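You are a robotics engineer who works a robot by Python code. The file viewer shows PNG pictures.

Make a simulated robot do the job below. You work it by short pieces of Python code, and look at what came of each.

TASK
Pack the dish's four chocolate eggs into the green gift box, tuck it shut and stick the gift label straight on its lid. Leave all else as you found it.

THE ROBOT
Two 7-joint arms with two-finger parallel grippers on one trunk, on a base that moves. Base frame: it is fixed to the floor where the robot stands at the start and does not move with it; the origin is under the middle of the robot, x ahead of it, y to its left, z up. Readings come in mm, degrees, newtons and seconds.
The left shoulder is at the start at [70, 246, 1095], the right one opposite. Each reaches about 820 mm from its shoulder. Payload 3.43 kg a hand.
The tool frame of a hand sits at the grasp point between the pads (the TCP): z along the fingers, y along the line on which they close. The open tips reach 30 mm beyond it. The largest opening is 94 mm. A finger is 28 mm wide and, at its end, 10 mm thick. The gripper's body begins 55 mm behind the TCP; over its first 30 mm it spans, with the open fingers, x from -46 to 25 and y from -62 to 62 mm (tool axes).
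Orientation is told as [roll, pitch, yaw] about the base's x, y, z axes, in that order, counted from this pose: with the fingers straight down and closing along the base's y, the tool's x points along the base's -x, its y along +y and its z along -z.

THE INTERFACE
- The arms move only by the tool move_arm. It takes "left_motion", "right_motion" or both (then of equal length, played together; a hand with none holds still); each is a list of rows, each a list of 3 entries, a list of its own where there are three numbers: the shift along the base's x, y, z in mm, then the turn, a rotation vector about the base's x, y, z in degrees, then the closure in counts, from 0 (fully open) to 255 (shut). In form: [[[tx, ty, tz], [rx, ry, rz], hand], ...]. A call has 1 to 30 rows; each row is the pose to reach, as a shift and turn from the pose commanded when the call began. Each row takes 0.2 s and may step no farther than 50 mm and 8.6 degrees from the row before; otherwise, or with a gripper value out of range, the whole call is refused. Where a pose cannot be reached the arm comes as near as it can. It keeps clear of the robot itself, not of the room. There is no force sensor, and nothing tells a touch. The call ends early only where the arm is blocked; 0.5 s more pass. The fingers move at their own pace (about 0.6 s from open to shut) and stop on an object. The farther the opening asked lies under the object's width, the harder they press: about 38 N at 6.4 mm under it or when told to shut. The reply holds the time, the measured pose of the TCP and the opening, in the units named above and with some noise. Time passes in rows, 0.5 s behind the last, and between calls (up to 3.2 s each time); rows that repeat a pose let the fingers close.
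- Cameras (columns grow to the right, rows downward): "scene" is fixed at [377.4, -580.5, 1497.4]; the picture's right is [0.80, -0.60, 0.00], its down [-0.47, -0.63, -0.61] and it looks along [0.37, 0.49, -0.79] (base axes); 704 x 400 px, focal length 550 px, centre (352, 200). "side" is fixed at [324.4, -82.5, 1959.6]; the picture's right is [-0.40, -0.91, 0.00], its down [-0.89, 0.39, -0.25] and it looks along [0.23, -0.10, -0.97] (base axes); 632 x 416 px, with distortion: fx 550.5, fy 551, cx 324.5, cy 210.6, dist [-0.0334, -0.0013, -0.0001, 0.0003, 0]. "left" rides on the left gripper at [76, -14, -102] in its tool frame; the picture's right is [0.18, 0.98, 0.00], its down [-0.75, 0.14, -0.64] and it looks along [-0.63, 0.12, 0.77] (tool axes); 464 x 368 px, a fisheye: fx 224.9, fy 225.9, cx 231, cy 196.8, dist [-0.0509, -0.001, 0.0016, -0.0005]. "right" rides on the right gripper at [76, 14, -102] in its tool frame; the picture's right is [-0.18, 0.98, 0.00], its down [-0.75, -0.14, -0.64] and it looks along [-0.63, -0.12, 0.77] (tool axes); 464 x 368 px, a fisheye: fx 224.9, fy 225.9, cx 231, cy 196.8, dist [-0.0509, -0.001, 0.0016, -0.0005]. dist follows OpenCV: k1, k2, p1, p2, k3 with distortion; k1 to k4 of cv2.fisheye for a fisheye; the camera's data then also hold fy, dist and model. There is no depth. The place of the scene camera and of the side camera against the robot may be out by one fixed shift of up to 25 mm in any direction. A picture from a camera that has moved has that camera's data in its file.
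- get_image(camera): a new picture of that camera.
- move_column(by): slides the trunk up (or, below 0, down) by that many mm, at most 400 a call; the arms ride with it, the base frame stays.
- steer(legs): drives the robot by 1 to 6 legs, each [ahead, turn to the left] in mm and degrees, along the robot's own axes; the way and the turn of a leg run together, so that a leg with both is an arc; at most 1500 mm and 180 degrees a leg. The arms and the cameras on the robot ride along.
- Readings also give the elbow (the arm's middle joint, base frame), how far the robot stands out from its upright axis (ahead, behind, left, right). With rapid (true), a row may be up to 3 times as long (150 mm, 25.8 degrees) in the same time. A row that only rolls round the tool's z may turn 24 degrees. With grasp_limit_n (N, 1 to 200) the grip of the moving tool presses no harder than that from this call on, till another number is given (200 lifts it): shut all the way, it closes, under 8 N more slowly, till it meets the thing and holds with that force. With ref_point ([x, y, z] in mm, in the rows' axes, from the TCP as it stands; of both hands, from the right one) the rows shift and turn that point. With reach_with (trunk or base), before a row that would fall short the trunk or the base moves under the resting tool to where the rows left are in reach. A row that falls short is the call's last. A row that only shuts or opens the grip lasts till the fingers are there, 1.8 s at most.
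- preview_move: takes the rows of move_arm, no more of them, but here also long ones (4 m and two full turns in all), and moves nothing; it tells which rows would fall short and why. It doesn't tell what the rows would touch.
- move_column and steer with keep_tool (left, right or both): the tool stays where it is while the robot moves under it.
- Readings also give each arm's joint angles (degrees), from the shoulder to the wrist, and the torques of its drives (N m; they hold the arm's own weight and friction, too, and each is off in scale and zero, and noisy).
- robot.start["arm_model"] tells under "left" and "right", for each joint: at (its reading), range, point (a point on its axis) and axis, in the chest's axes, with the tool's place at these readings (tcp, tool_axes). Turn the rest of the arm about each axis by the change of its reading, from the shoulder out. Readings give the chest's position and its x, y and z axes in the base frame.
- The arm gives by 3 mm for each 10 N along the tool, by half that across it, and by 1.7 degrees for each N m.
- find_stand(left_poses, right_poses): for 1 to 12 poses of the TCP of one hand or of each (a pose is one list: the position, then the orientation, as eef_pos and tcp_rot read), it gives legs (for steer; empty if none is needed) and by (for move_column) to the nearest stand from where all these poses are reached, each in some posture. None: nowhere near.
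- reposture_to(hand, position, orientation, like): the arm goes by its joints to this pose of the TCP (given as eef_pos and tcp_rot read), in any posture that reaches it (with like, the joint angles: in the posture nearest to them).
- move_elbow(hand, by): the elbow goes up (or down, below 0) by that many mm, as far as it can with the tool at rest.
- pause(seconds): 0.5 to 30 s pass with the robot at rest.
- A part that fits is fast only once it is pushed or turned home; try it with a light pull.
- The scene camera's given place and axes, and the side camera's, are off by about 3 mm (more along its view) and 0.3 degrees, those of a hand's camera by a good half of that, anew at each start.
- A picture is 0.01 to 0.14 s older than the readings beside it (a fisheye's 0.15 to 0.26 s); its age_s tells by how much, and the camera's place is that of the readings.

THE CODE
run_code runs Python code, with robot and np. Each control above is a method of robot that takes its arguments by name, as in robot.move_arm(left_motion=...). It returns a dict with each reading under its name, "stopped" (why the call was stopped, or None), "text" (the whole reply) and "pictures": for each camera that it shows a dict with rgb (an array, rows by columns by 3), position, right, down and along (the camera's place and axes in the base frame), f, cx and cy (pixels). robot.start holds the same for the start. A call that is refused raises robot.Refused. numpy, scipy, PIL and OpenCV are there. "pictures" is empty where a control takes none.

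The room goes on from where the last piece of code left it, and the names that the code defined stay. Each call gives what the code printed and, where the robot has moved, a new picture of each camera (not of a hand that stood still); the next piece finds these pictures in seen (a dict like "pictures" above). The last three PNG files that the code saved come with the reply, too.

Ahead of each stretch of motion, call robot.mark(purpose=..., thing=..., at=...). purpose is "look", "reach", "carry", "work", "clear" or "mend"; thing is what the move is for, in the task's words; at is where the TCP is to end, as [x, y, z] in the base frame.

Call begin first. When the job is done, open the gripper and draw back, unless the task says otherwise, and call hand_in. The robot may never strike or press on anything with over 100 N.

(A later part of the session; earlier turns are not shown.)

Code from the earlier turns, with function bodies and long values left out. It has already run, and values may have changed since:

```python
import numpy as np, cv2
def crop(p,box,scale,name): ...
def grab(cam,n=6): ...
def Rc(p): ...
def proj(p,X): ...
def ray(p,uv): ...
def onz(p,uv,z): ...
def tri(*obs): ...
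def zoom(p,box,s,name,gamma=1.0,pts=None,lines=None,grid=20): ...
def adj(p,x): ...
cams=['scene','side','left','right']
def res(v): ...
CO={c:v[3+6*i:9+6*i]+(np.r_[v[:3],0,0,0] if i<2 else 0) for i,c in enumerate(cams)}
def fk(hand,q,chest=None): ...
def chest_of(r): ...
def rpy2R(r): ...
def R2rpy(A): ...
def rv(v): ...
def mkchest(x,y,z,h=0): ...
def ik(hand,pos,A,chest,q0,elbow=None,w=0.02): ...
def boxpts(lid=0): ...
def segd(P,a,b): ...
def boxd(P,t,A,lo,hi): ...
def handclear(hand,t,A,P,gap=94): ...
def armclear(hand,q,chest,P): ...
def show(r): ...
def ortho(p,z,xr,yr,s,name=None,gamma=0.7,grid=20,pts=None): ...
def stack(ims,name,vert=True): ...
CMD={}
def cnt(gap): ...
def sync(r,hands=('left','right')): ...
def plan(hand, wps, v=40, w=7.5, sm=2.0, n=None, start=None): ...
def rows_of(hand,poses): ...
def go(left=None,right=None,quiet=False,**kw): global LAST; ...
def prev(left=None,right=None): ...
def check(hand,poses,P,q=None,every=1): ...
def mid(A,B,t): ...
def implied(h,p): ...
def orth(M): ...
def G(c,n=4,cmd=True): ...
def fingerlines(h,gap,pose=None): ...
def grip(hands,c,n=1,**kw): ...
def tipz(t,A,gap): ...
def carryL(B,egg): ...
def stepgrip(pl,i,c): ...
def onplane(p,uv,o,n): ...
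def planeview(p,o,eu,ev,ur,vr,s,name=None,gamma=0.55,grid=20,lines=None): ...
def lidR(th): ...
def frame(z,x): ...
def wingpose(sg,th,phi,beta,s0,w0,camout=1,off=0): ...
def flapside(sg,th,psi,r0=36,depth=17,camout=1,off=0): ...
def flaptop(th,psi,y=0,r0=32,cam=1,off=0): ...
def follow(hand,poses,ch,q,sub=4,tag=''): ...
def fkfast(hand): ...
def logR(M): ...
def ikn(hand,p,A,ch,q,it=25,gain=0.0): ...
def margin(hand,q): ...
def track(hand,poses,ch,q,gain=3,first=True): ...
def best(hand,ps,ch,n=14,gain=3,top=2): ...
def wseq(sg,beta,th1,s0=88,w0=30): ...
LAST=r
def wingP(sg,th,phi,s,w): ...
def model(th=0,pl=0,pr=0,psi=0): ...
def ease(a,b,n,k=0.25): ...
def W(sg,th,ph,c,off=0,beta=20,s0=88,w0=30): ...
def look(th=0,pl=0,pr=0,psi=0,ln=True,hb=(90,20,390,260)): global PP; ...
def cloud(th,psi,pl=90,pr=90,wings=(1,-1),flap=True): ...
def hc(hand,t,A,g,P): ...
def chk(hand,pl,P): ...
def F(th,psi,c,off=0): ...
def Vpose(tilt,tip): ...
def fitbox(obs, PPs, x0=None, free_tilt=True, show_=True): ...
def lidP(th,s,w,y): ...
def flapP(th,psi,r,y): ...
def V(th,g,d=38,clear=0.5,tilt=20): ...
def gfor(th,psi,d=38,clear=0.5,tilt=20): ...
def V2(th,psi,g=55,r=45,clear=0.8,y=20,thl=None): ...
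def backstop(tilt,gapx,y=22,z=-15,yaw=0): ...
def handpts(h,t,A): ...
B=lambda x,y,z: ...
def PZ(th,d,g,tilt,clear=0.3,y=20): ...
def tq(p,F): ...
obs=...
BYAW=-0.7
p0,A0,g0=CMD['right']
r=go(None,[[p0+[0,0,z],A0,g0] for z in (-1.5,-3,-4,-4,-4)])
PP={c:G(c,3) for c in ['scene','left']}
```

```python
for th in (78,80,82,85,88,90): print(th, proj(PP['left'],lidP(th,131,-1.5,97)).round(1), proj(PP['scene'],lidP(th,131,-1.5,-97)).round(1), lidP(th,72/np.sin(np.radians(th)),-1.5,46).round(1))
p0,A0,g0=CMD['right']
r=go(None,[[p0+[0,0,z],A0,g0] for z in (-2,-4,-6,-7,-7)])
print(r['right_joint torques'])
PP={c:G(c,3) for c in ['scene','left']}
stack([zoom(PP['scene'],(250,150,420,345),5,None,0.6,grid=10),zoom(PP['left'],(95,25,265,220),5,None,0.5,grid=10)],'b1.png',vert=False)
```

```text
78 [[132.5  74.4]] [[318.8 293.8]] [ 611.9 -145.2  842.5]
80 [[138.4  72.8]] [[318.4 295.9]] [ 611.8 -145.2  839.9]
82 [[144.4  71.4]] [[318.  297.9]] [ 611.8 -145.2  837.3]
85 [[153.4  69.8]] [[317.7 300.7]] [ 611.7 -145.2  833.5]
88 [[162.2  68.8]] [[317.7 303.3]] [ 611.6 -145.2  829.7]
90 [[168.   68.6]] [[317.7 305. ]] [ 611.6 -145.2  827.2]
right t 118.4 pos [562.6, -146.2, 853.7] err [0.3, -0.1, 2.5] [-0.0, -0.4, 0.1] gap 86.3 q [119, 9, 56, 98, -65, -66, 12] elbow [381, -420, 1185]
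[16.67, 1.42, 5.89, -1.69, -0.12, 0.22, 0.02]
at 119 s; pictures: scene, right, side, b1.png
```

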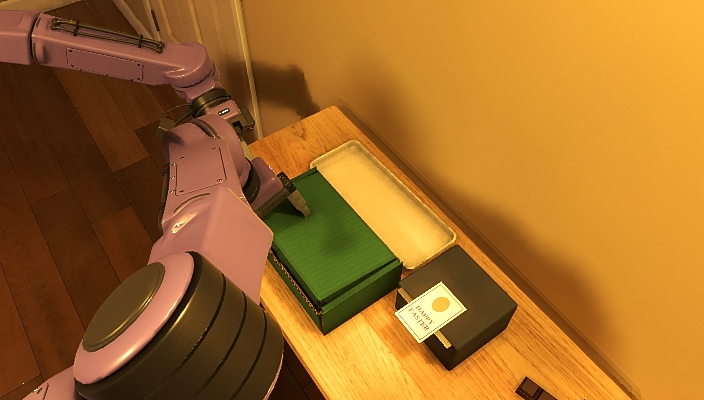

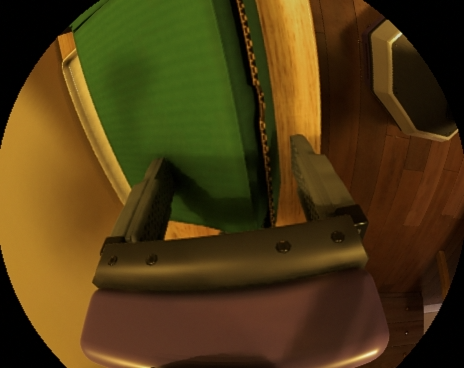

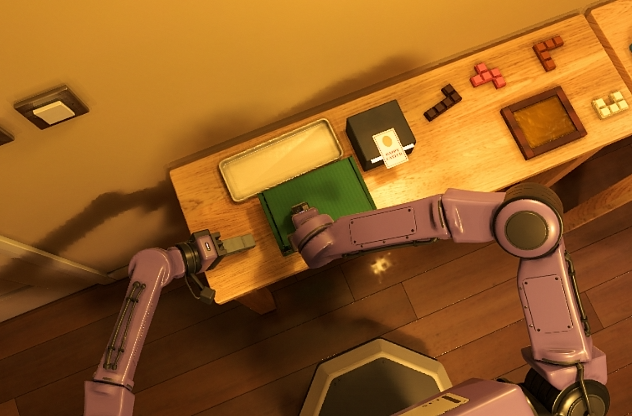

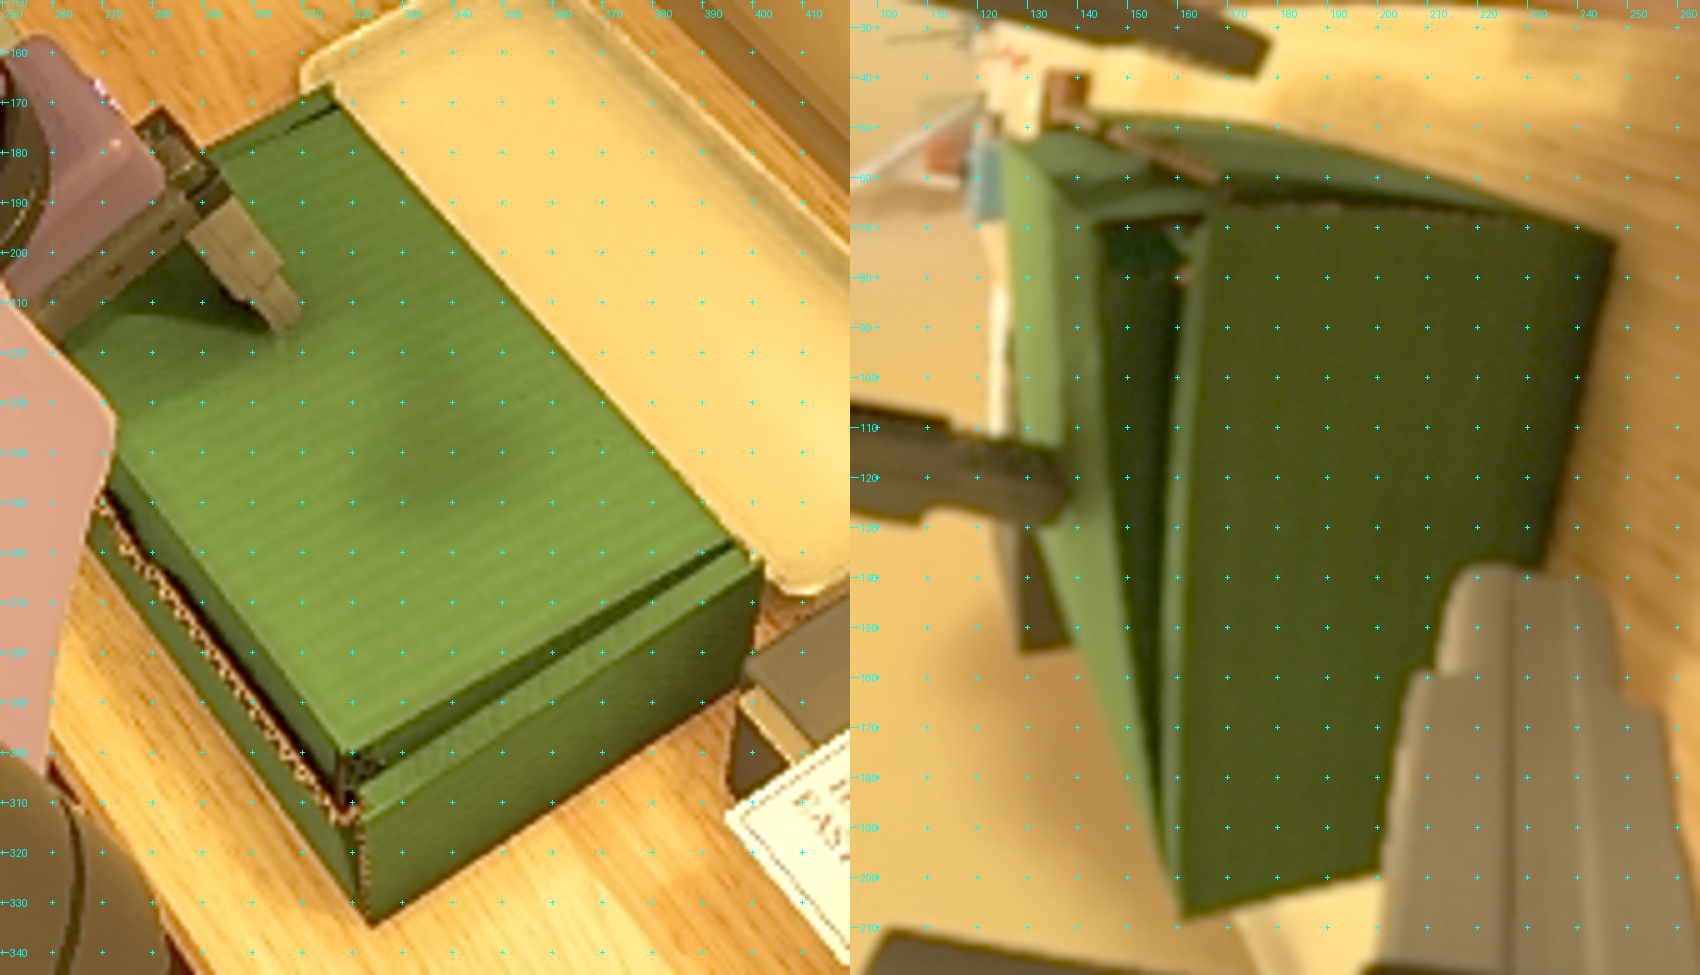

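```python
p0,A0,g0=CMD['right']
r=go(None,[[p0+[0,0,z],A0,g0] for z in (-2.5,-5,-7.5,-9,-9)])
print(r['right_joint torques'])
PP={c:G(c,3) for c in ['scene','left','right']}
stack([zoom(PP['scene'],(250,150,420,345),5,None,0.6,grid=10),zoom(PP['left'],(95,25,265,220),5,None,0.5,grid=10)],'b1.png',vert=False)
zoom(PP['right'],(150,0,340,240),4,'b2.png',0.5,grid=0)
```

```text
right t 120.3 pos [561.5, -145.4, 842.7] err [-0.8, 0.7, 0.5] [0.2, -0.2, 0.2] gap 86.0 q [118, 9, 56, 98, -67, -66, 12] elbow [385, -420, 1176]
[17.91, 1.38, 6.59, -2.61, -0.39, 0.17, 0.02]
at 120 s; pictures: scene, right, side, b1.png, b2.png
```

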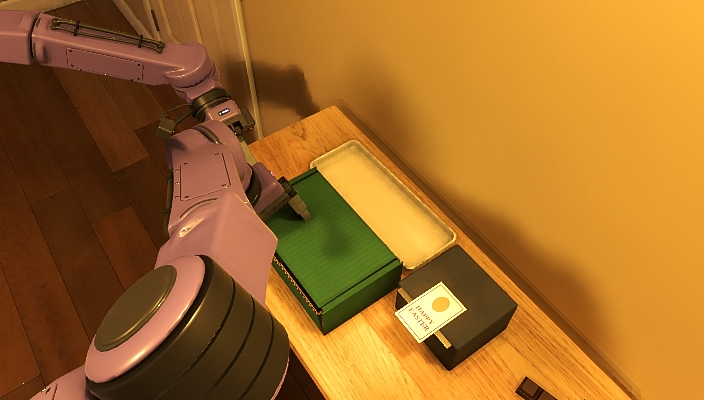

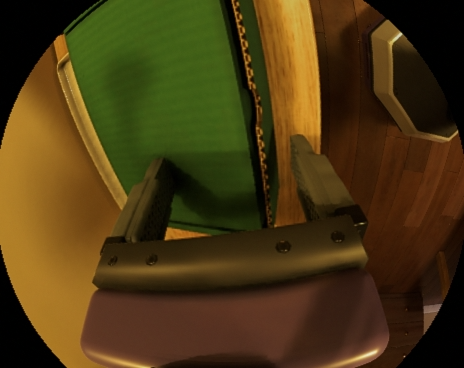

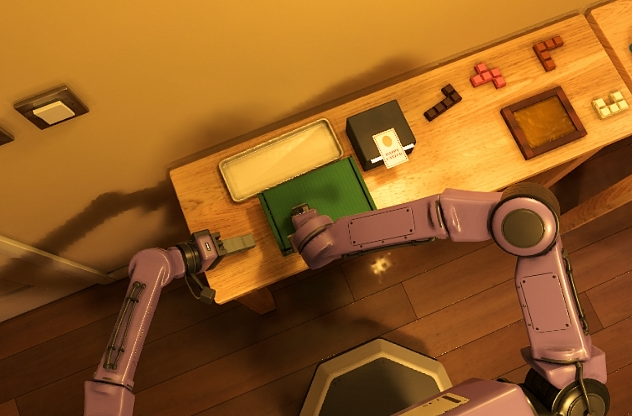

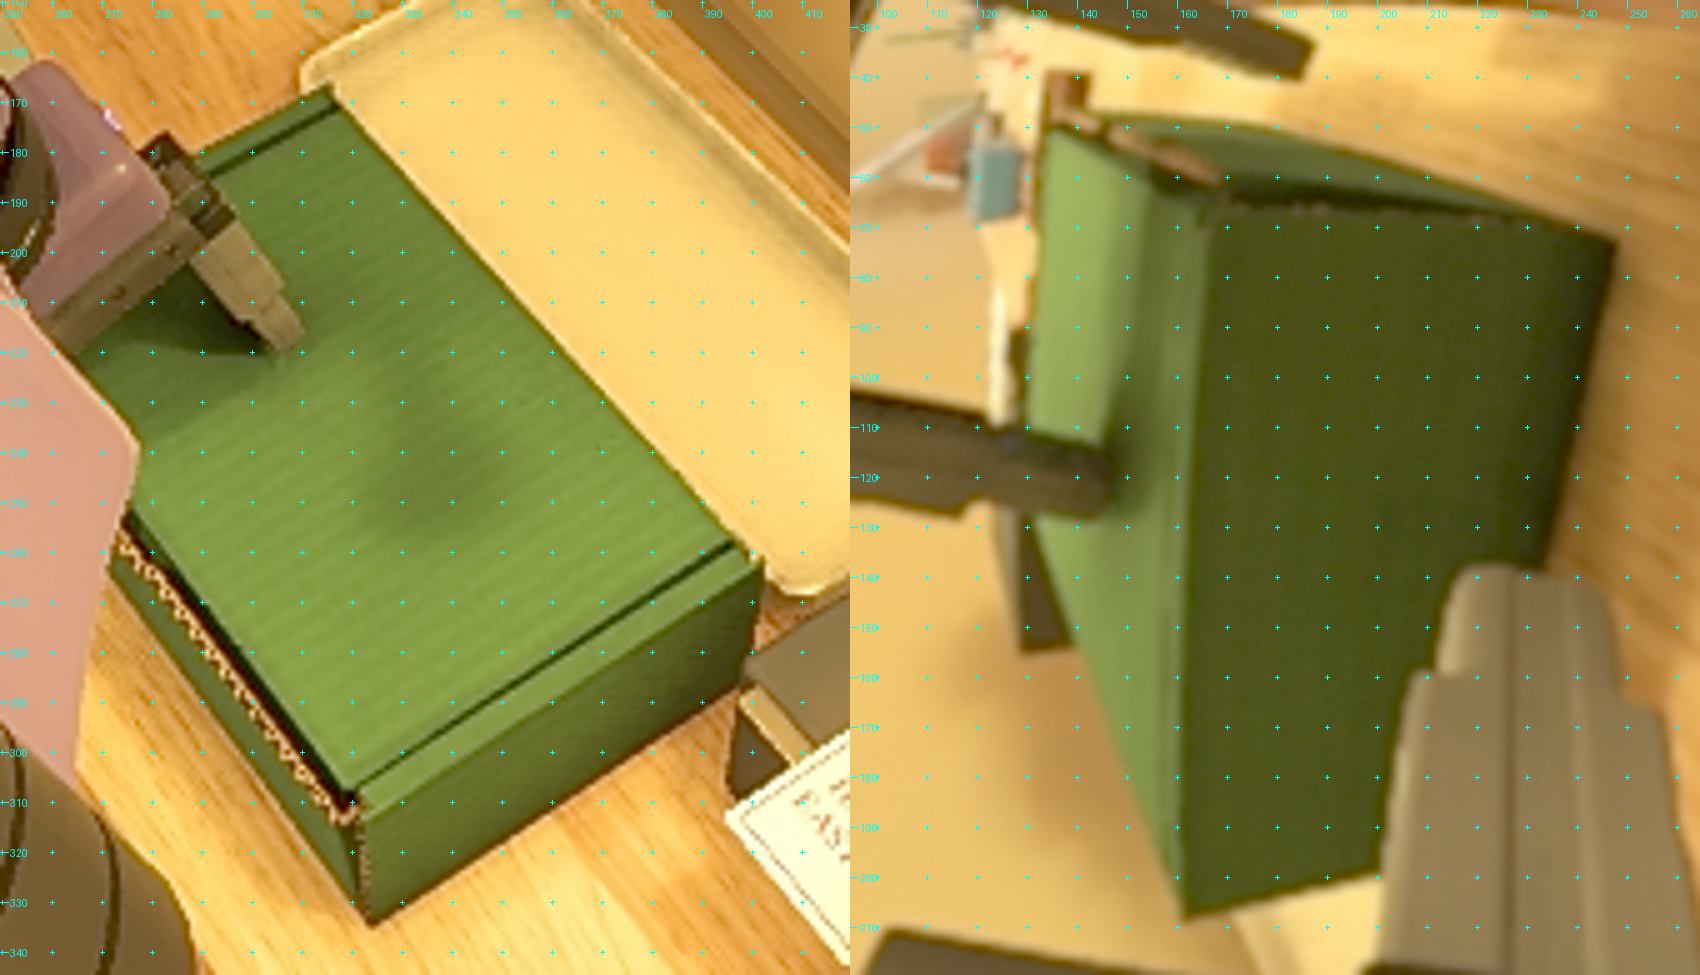

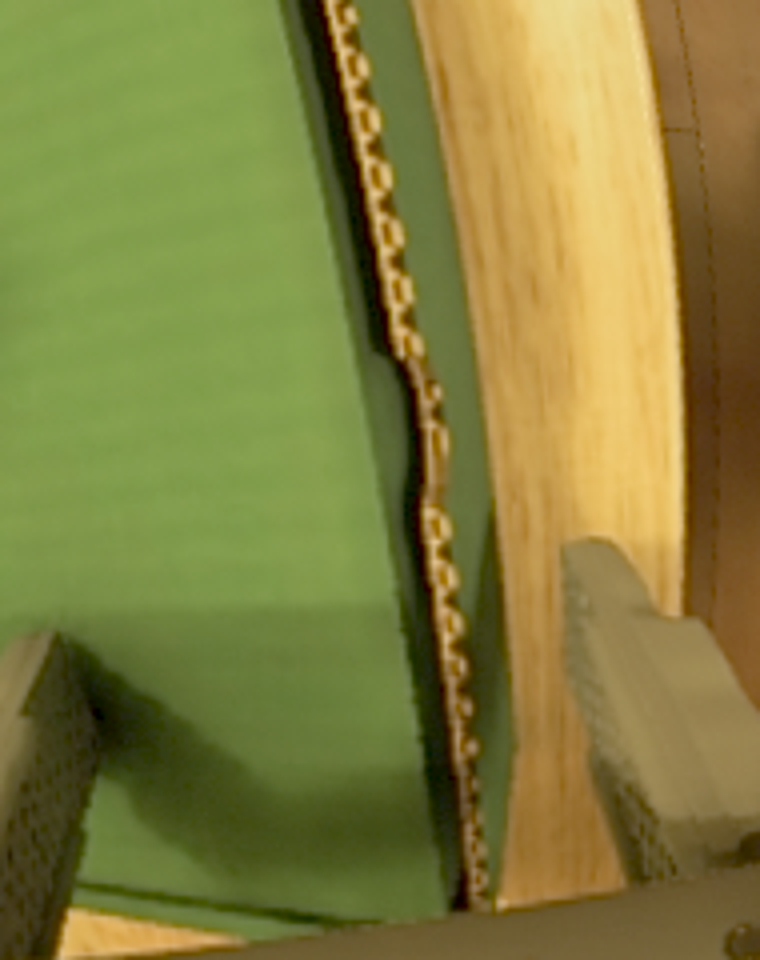

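```python
S0=adj(robot.start['pictures']['scene'],CO['scene'])
PP={c:G(c,6) for c in cams}
stack([zoom(S0,(270,230,370,345),8,None,0.6,grid=10),zoom(PP['scene'],(275,230,375,345),8,None,0.6,grid=10)],'b1.png',vert=False)
zoom(PP['left'],(125,35,255,100),10,'b2.png',0.5,grid=10)
zoom(PP['side'],(245,140,390,270),8,'b3.png',0.6,grid=10)
```

```text
at 120 s; pictures: b1.png, b2.png, b3.png
```

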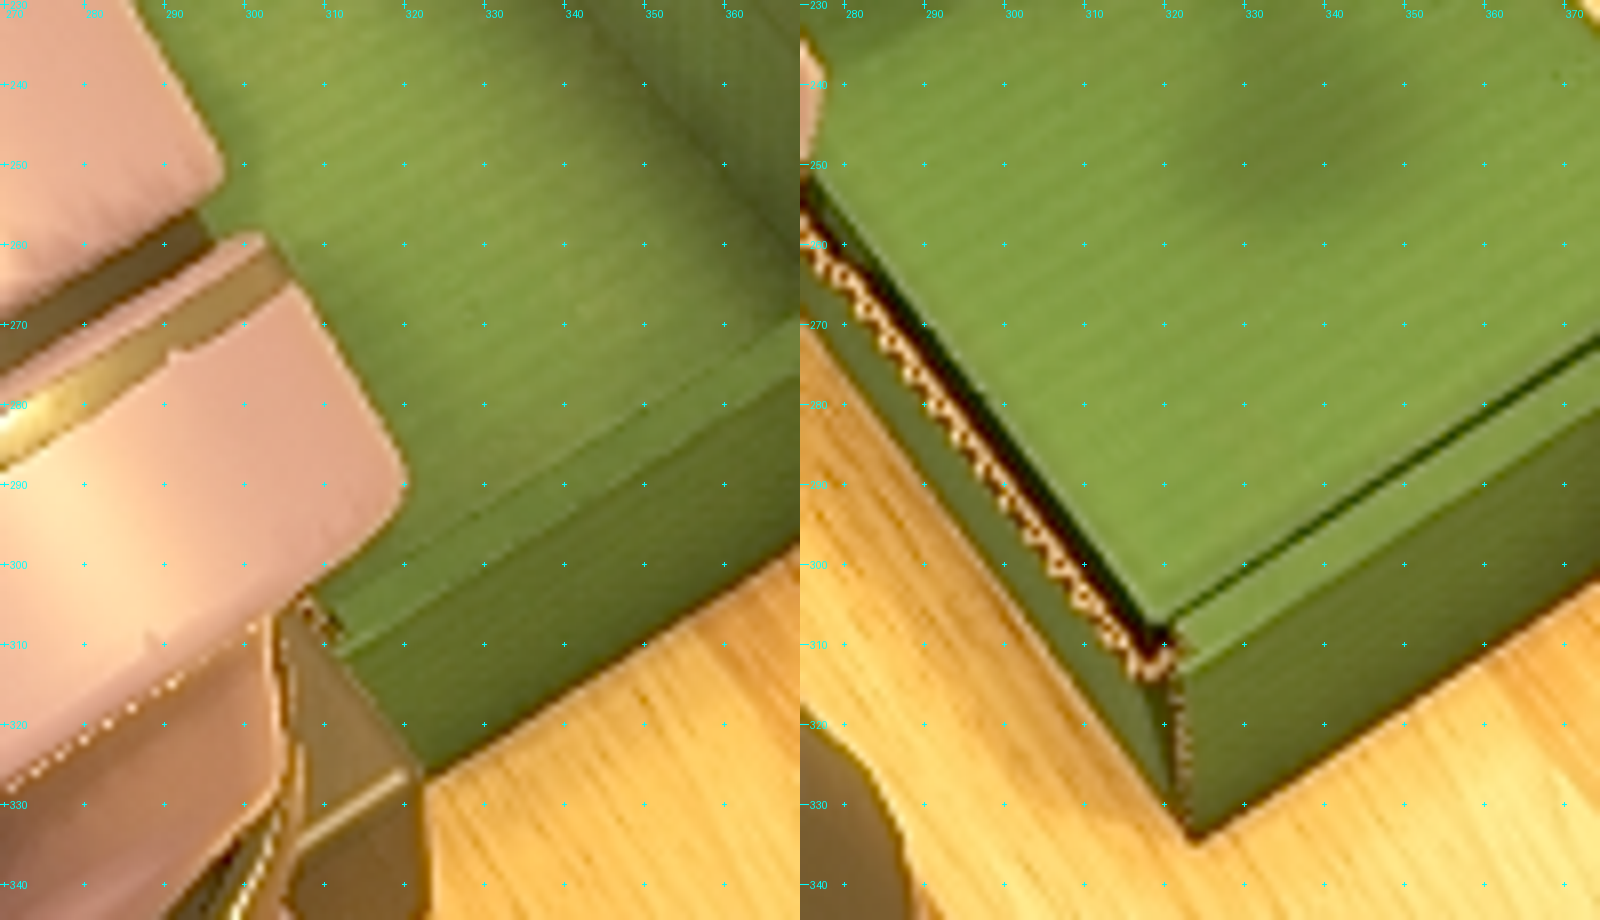

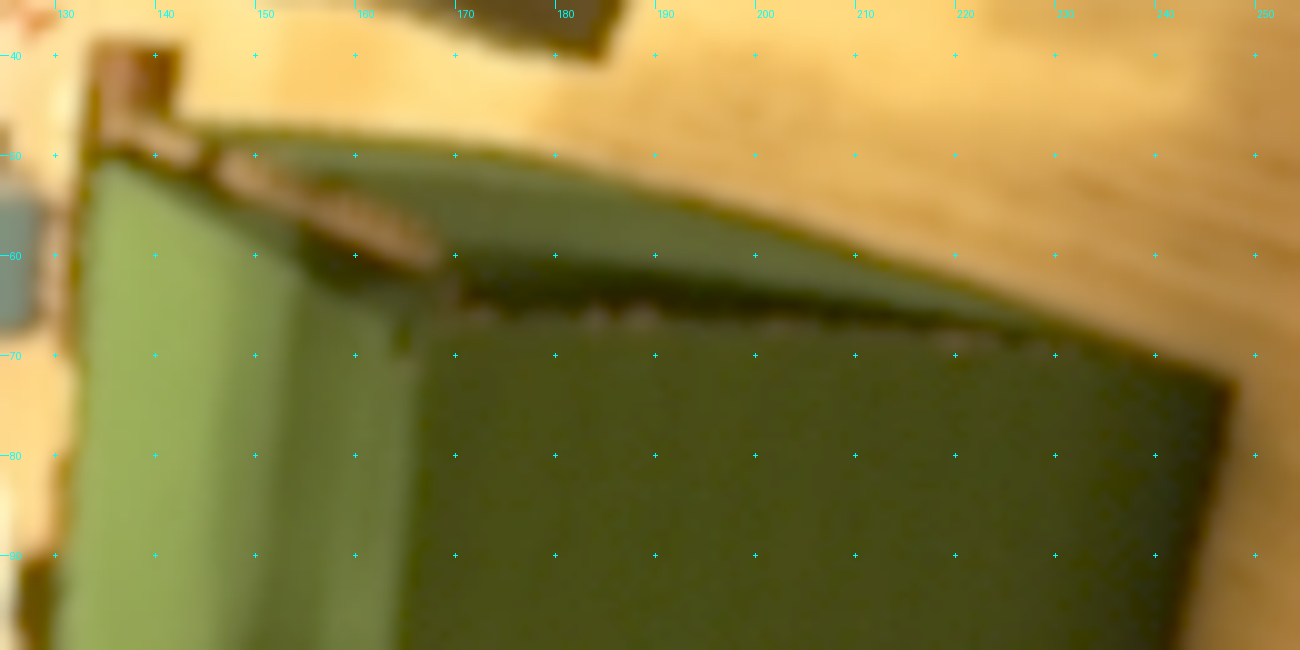

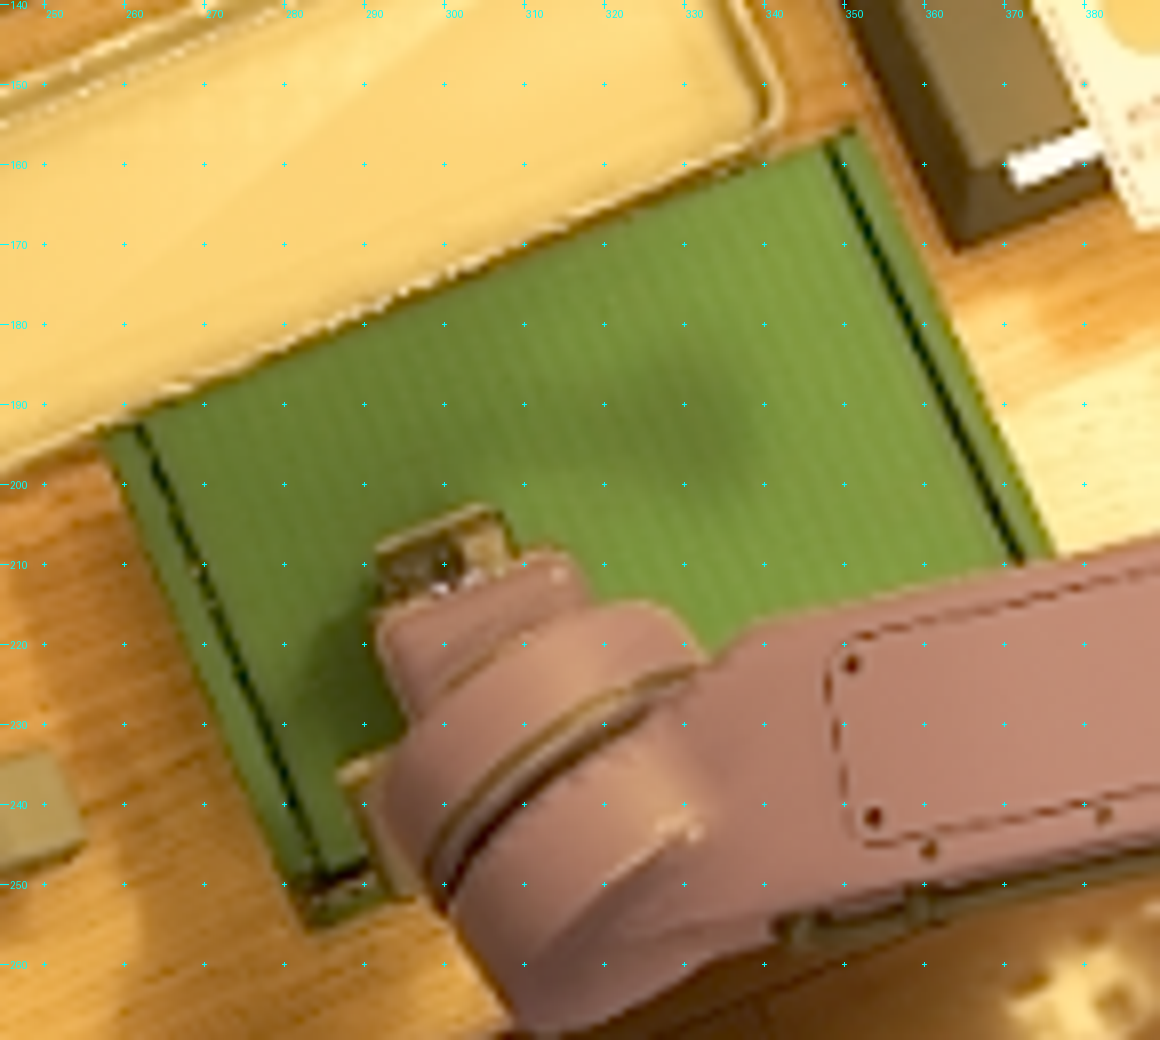

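```python
p0,A0,g0=CMD['right']
D=21.6; n=6
pr=[]
for k in range(1,n+3):
    a=min(k,n)/n; b=min(max(k-1,0),n)/n
    pr.append([p0-A0[:,1]*D/2*a+[0,0,-1.3*min(k,2)/2],A0,cnt(86-D*b)])
pe,_,ge=pr[-1]
print('front tip',(pe+A0[:,1]*(86-D)/2+30*A0[:,2]).round(1),'back tip',(pe-A0[:,1]*(86-D)/2+30*A0[:,2]).round(1))
robot.mark(purpose='work',thing='front wall of the green gift box',at=pe.tolist())
r=go(None,pr)
print(r['right_joint torques'])
PP={c:G(c,4) for c in cams}
stack([zoom(PP['scene'],(275,230,375,345),8,None,0.6,grid=10),zoom(PP['right'],(150,0,340,240),4,None,0.5,grid=0)],'b1.png',vert=False)
zoom(PP['left'],(125,25,255,100),10,'b2.png',0.5,grid=10)
```

```text
front tip [ 551.7 -146.   805.6] back tip [ 612.7 -146.8  826.4]
right t 122.0 pos [570.2, -145.0, 845.3] err [-2.3, 1.3, 0.9] [0.1, -0.2, -0.0] gap 65.4 q [117, 9, 56, 96, -66, -66, 11] elbow [383, -419, 1175]
[17.23, 1.7, 5.97, -3.06, -0.39, -0.02, -0.03]
at 122 s; pictures: scene, right, side, b1.png, b2.png
```

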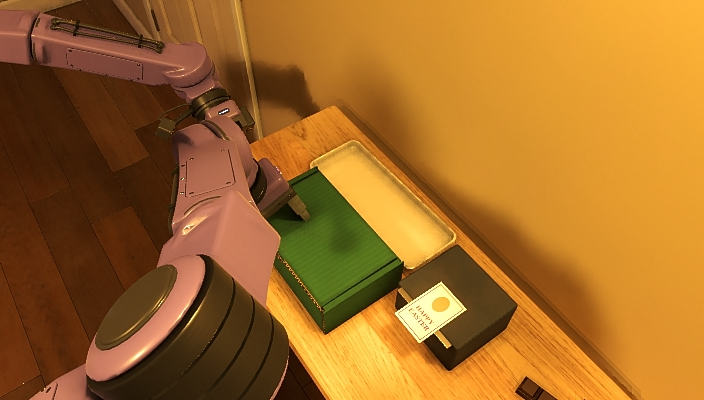

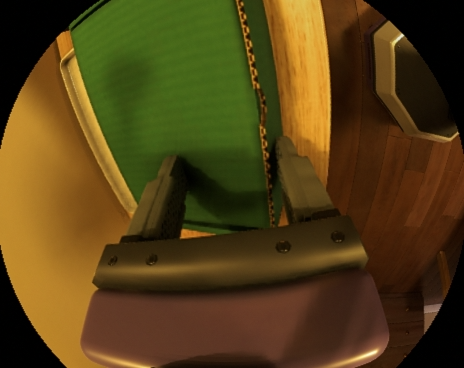

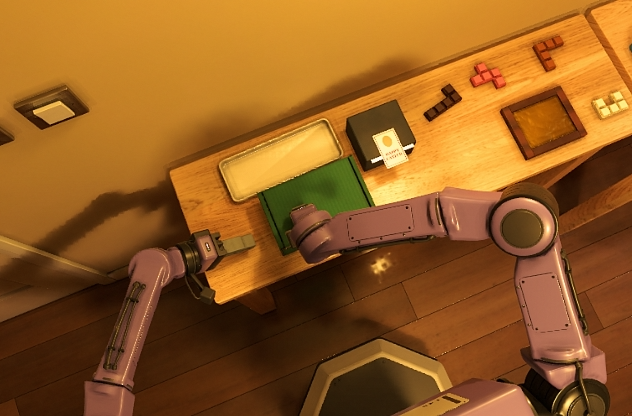

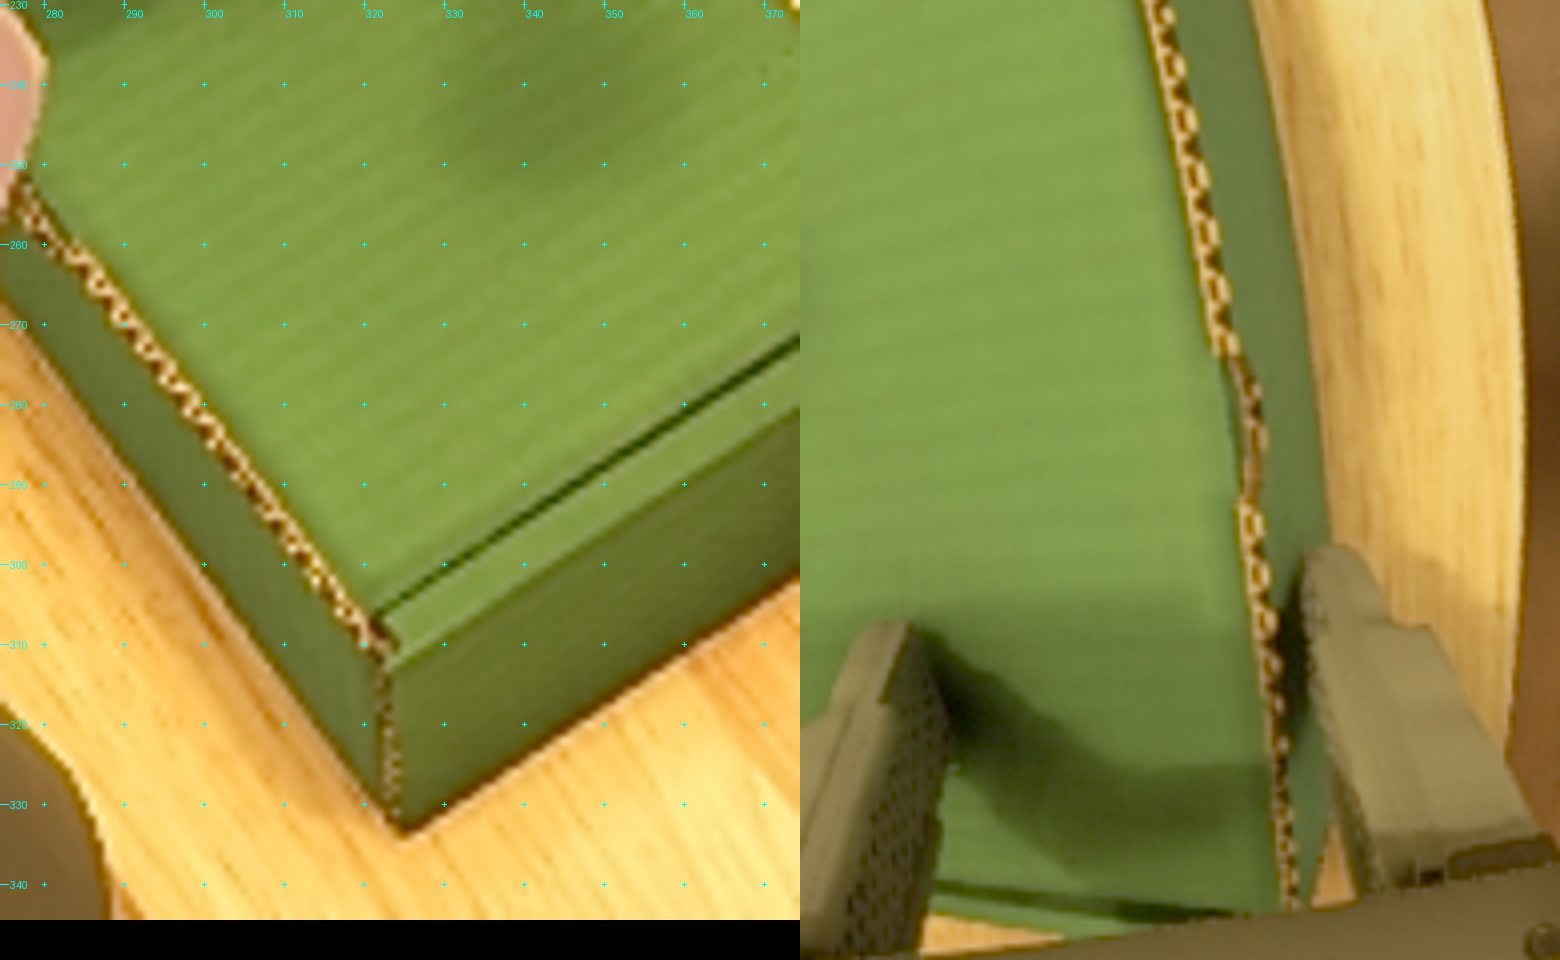

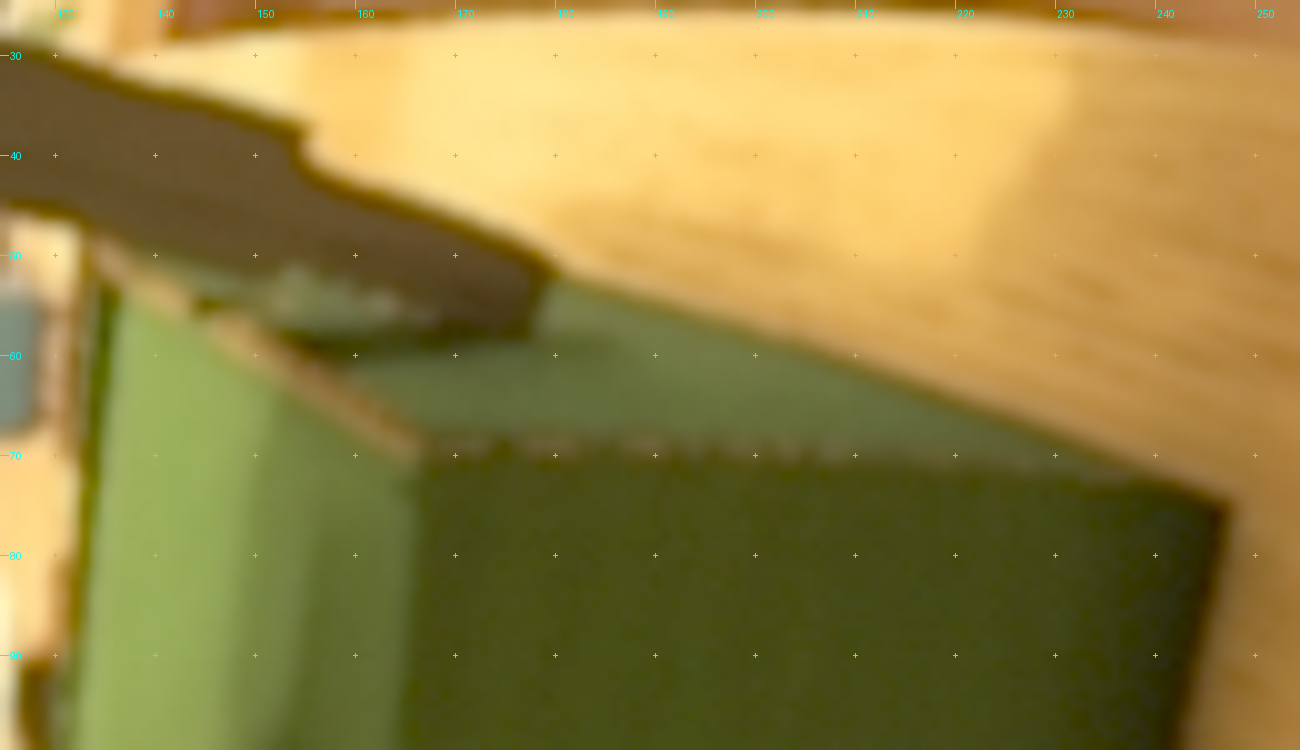

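```python
print([ (j['range']) for j in robot.start['arm_model']['right']['joints']] if 'joints' in robot.start['arm_model']['right'] else robot.start['arm_model']['right'])
zoom(PP['scene'],(385,240,525,380),8,'b1.png',0.9,grid=10)
zoom(PP['side'],(340,95,425,180),12,'b2.png',1.0,grid=10)
```

```text
{'at': [164.16, 12.48, -17.98, 112.1, 6.72, -57.47, 0.18], 'range': [[-66.0, 170.0], [-23.0, 147.0], [-147.0, 147.0], [2.0, 144.0], [-164.0, 164.0], [-164.0, 164.0], [-172.0, 172.0]], 'point': [[69.9, -176.9, 0.1], [69.9, -246.1, 0.1], [93.0, -264.9, 81.7], [173.6, -317.6, 262.5], [269.1, -348.1, 214.8], [435.4, -393.1, 66.2], [435.4, -393.1, 11.2]], 'axis': [[0.0, -1.0, 0.0001], [0.9621, 0.0, -0.2728], [0.2663, -0.216, 0.9394], [0.353, 0.9287, 0.1135], [0.7309, -0.198, -0.6532], [0.0028, -0.866, -0.5001], [0.0003, -0.0001, -1.0]], 'slides': [False, False, False, False, False, False, False], 'tcp': [435.4, -393.2, -123.8], 'tool_axes': [[-1.0, 0.0001, -0.0003], [0.0001, 1.0, -0.0001], [0.0003, -0.0001, -1.0]]}
at 122 s; pictures: b1.png, b2.png
```

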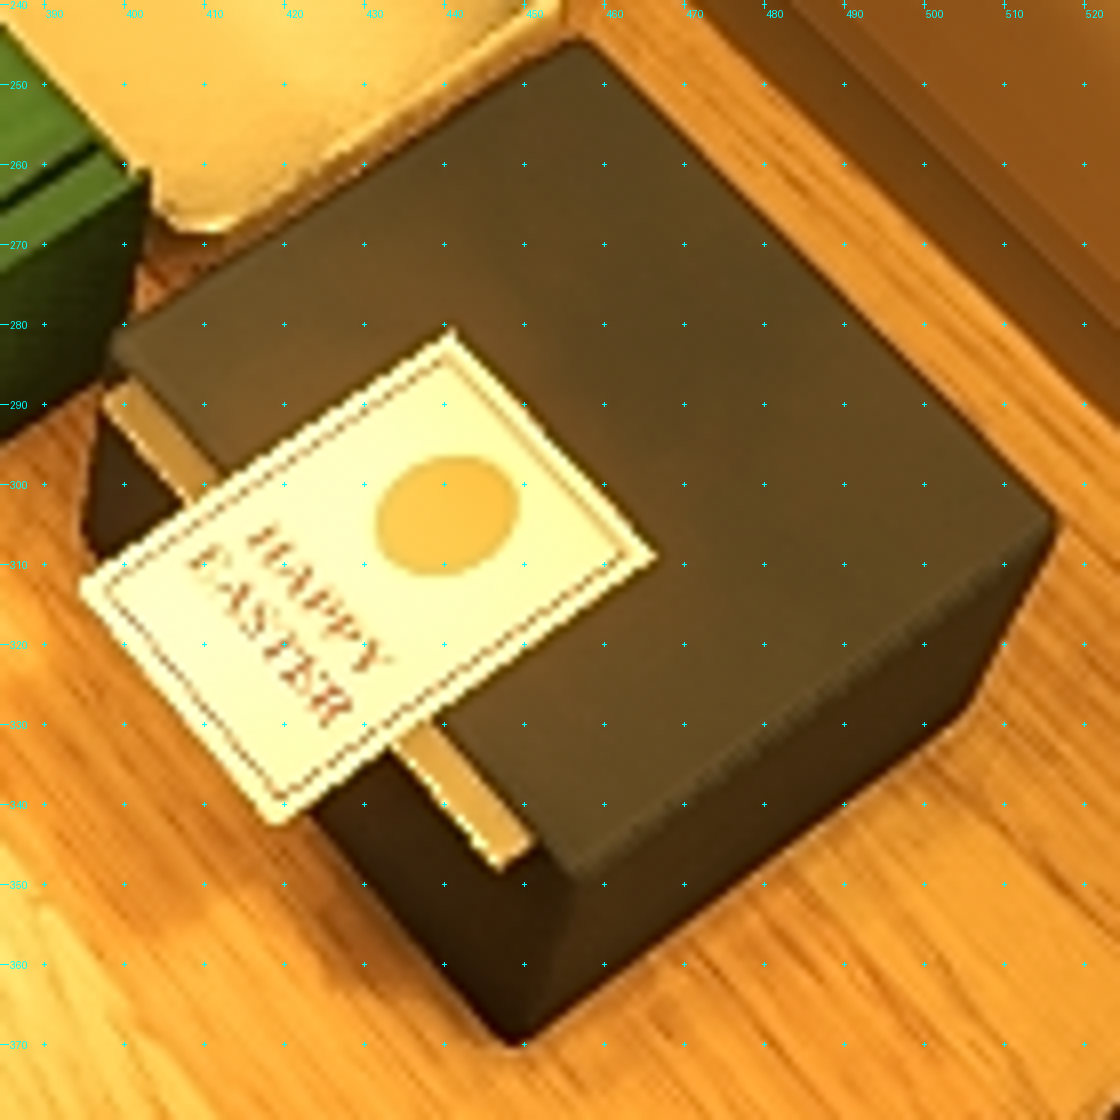

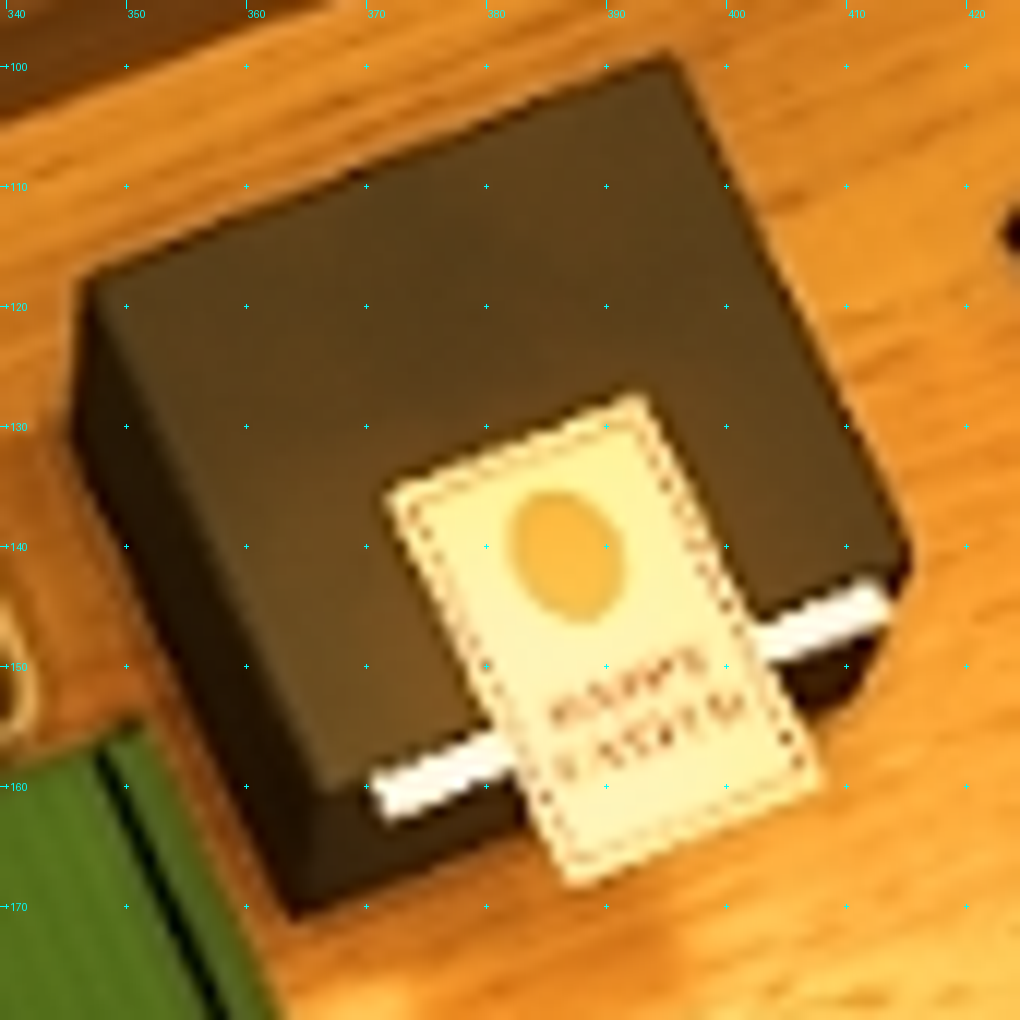

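```python
sc,sd=PP['scene'],PP['side']
LO={'nL':((394.2,312.6),(386.8,168.9)),'nR':((418.7,343.0),(408.4,160.0)),'fL':((441,280.3),(371.2,135.8)),'fR':((466.8,308.8),(393,126.8)),
    'barL':((397.3,289.6),(371.7,163.2)),'barR':((446.6,348.4),(413.9,145.9)),'barLb':((401.3,287),(370.3,159.2)),'barRb':((451,345),(412.2,142.3)),
    'dFL':((398,283.5),(366.5,161)),'dFR':((456.5,349.5),(415.6,141)),'dBL':((457,243.8),(346.5,117.5)),'dBR':((517,304),(395.5,98.3))}
LC={}
for k,(a,b) in LO.items():
    X,e=tri((sc,np.array(a)),(sd,np.array(b))); LC[k]=X; print(k,X,e)
for a,b in (('nL','fL'),('nR','fR'),('nL','nR'),('fL','fR'),('barL','barR')):
    d=LC[b]-LC[a]; print(a,b,np.linalg.norm(d).round(1),np.degrees(np.arctan2(d[1],d[0])).round(1),d[2].round(1))
```

```text
nL [ 622.6 -357.2  830.6] [array([-0.5,  0.3]), array([-0.1, -0.3])]
nR [ 621.3 -407.9  831.2] [array([-0., -0.]), array([-0., -0.])]
fL [ 703.8 -358.3  831.2] [array([-0.2,  0.1]), array([-0. , -0.2])]
fR [ 702.7 -410.1  832.1] [array([ 0.4, -0.2]), array([0. , 0.2])]
barL [ 647.6 -333.4  829.6] [array([-0.5,  0.3]), array([-0.1, -0.4])]
barR [ 645.8 -433.4  828.9] [array([ 0.2, -0.1]), array([0. , 0.1])]
barLb [ 655.4 -333.9  830.4] [array([ 0.3, -0.2]), array([0. , 0.2])]
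barRb [ 654.1 -433.5  828.8] [array([ 0.7, -0.4]), array([0.1, 0.5])]
dFL [ 656.5 -325.7  826.6] [array([ 0.1, -0.1]), array([0., 0.])]
dFR [ 654.6 -441.8  828.8] [array([ 0.1, -0.1]), array([0. , 0.1])]
dBL [ 764.5 -327.3  828.3] [array([ 0.4, -0.2]), array([0. , 0.3])]
dBR [ 761.3 -444.3  831.3] [array([ 0.7, -0.4]), array([0. , 0.5])]
nL fL 81.2 -0.8 0.6
nR fR 81.4 -1.5 0.9
nL nR 50.7 -91.5 0.6
fL fR 51.8 -91.2 0.9
barL barR 100.0 -91.0 -0.7
at 122 s; pictures: none, as the robot has not moved
```

```python
def LV(pitch,yaw):  # right hand, pointing ahead, closing vertically, camera on the right
    return rv([0,0,yaw])@rv([0,-(90-pitch),0])@rpy2R([0,0,90])
print(LV(0,0).round(2))
q_now=np.array(LAST['right_joint angles']); ch0=chest_of(LAST); print(q_now,ch0[0])
def path(yaw,pitch=2):
    T=lambda tip,A:np.array(tip,float)-30*A[:,2]
    A1=LV(pitch,yaw); A2=LV(14,yaw)
    g=np.array([640,-383,831.]); pl_=np.array([597,-191,838.])
    wps=[(CMD['right'][0]+[-10,0,45],None,None),(T(g,A1)-60*A1[:,2]+[0,0,15],A1,None),(T(g,A1),A1,None),(T(g,A1)+[-5,0,35],A1,None),(T(pl_,A2)+[0,0,25],A2,None),(T(pl_,A2),A2,None),(T(pl_,A2)-35*A2[:,2],A2,None)]
    return plan('right',wps,sm=0.01)
for yaw in (0,20,35):
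    pl=path(yaw)
    for d in ([0,0,0],[0,0,100],[0,0,200],[-100,0,0],[-100,0,100],[-180,0,0]):
        ch=(ch0[0]+d,ch0[1])
        m,Q=track('right',[(p,A) for p,A,g in pl],ch,q_now)
        Q=np.array(Q); print(yaw,d,m,Q.min(0).round().astype(int),Q.max(0).round().astype(int),'maxstep',np.abs(np.diff(Q,axis=0)).max().round())
    prev(None,pl)
```

```text
[[-0. -0.  1.]
 [-1.  0.  0.]
 [-0. -1. -0.]]
[117.4   9.1  55.7  95.7 -65.7 -66.4  10.6] [  51.  -149.6 1055.4]
0 [0, 0, 0] -20 [ 105   10   14   97 -164 -115   15] [123  53  70 135 -67 -81  97] maxstep 19.0
0 [0, 0, 100] -4 [  93    3   13   95 -164 -117   18] [105  39  66 123 -82 -76 108] maxstep 16.0
0 [0, 0, 200] 0 [  79   -6   12   85 -164 -118   17] [ 87  30  64 108 -95 -71 114] maxstep 14.0
0 [-100, 0, 0] -36 [ 100    6   14   70 -164  -91   -3] [120  47  70 116 -64 -70  96] maxstep 24.0
0 [-100, 0, 100] -20 [  90    0   12   67 -164  -97   -3] [103  37  69 105 -76 -66 104] maxstep 21.0
0 [-180, 0, 0] -37 [  97   -9    9   31 -164  -83  -25] [114  38  68  97 -54 -55  99] maxstep 25.0
preview: every row is in reach
20 [0, 0, 0] -254 [ -12    7   61   97 -164  -83  -67] [111  86 147 139 -67 -42  48] maxstep 30.0
20 [0, 0, 100] -305 [  61    4   18   95 -164  -96   18] [109  76  66 131 -82 -61  97] maxstep 32.0
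20 [0, 0, 200] -91 [  80  -11   -9   82 -164 -122   17] [ 93  39  64 111 -95 -64 136] maxstep 36.0
20 [-100, 0, 0] -225 [  -4    8   65   70 -164  -82  -56] [106  65 147 116 -64  -8  17] maxstep 47.0
20 [-100, 0, 100] -136 [  -1    1   62   67 -164  -75 -110] [ 95  57 147 106 -76  10  25] maxstep 56.0
20 [-180, 0, 0] -29 [  26   -9   59   31 -164  -83  -83] [106  53 147  95 -54  -1  11] maxstep 37.0
preview: right hand would fall short: row 9, 10, 11, 12, 13, 14, 15, 16, 17, 18, 19, 20 (row 9: joint 3, 5 at its end (1 is at the shoulder); short by 18.0 mm and 5.0 degrees; another posture of the arm reaches the last pose; with reach_with the robot looks for a place from which the rows are in reach)
35 [0, 0, 0] -444 [ -27   16   67   97 -164  -83  -53] [111  92 147 139 -67   1  63] maxstep 76.0
35 [0, 0, 100] -176 [ -17   14   61   94 -164  -77 -167] [ 99  70 147 123 -53  49  22] maxstep 45.0
35 [0, 0, 200] -129 [  -6   11   59   72 -164  -71 -153] [ 86  58 147 110 -73  50  29] maxstep 68.0
35 [-100, 0, 0] 0 [  23    8   69   70 -164  -82 -104] [105  67 146 110 -64  21  -2] maxstep 32.0
35 [-100, 0, 100] -11 [  25    6   53   67 -164  -75 -145] [ 95  58 131 102 -55  42   5] maxstep 28.0
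35 [-180, 0, 0] 6 [  65   -9   43   31 -148  -83 -124] [105  56  98  90 -50  34 -18] maxstep 23.0
preview: right hand would fall short: row 10, 11, 12, 13, 14, 15, 16 (row 10: joint 3, 5 at its end (1 is at the shoulder); short by 19.0 mm and 5.0 degrees; another posture of the arm reaches the last pose; with reach_with the robot looks for a place from which the rows are in reach)
at 122 s; pictures: scene, side
```

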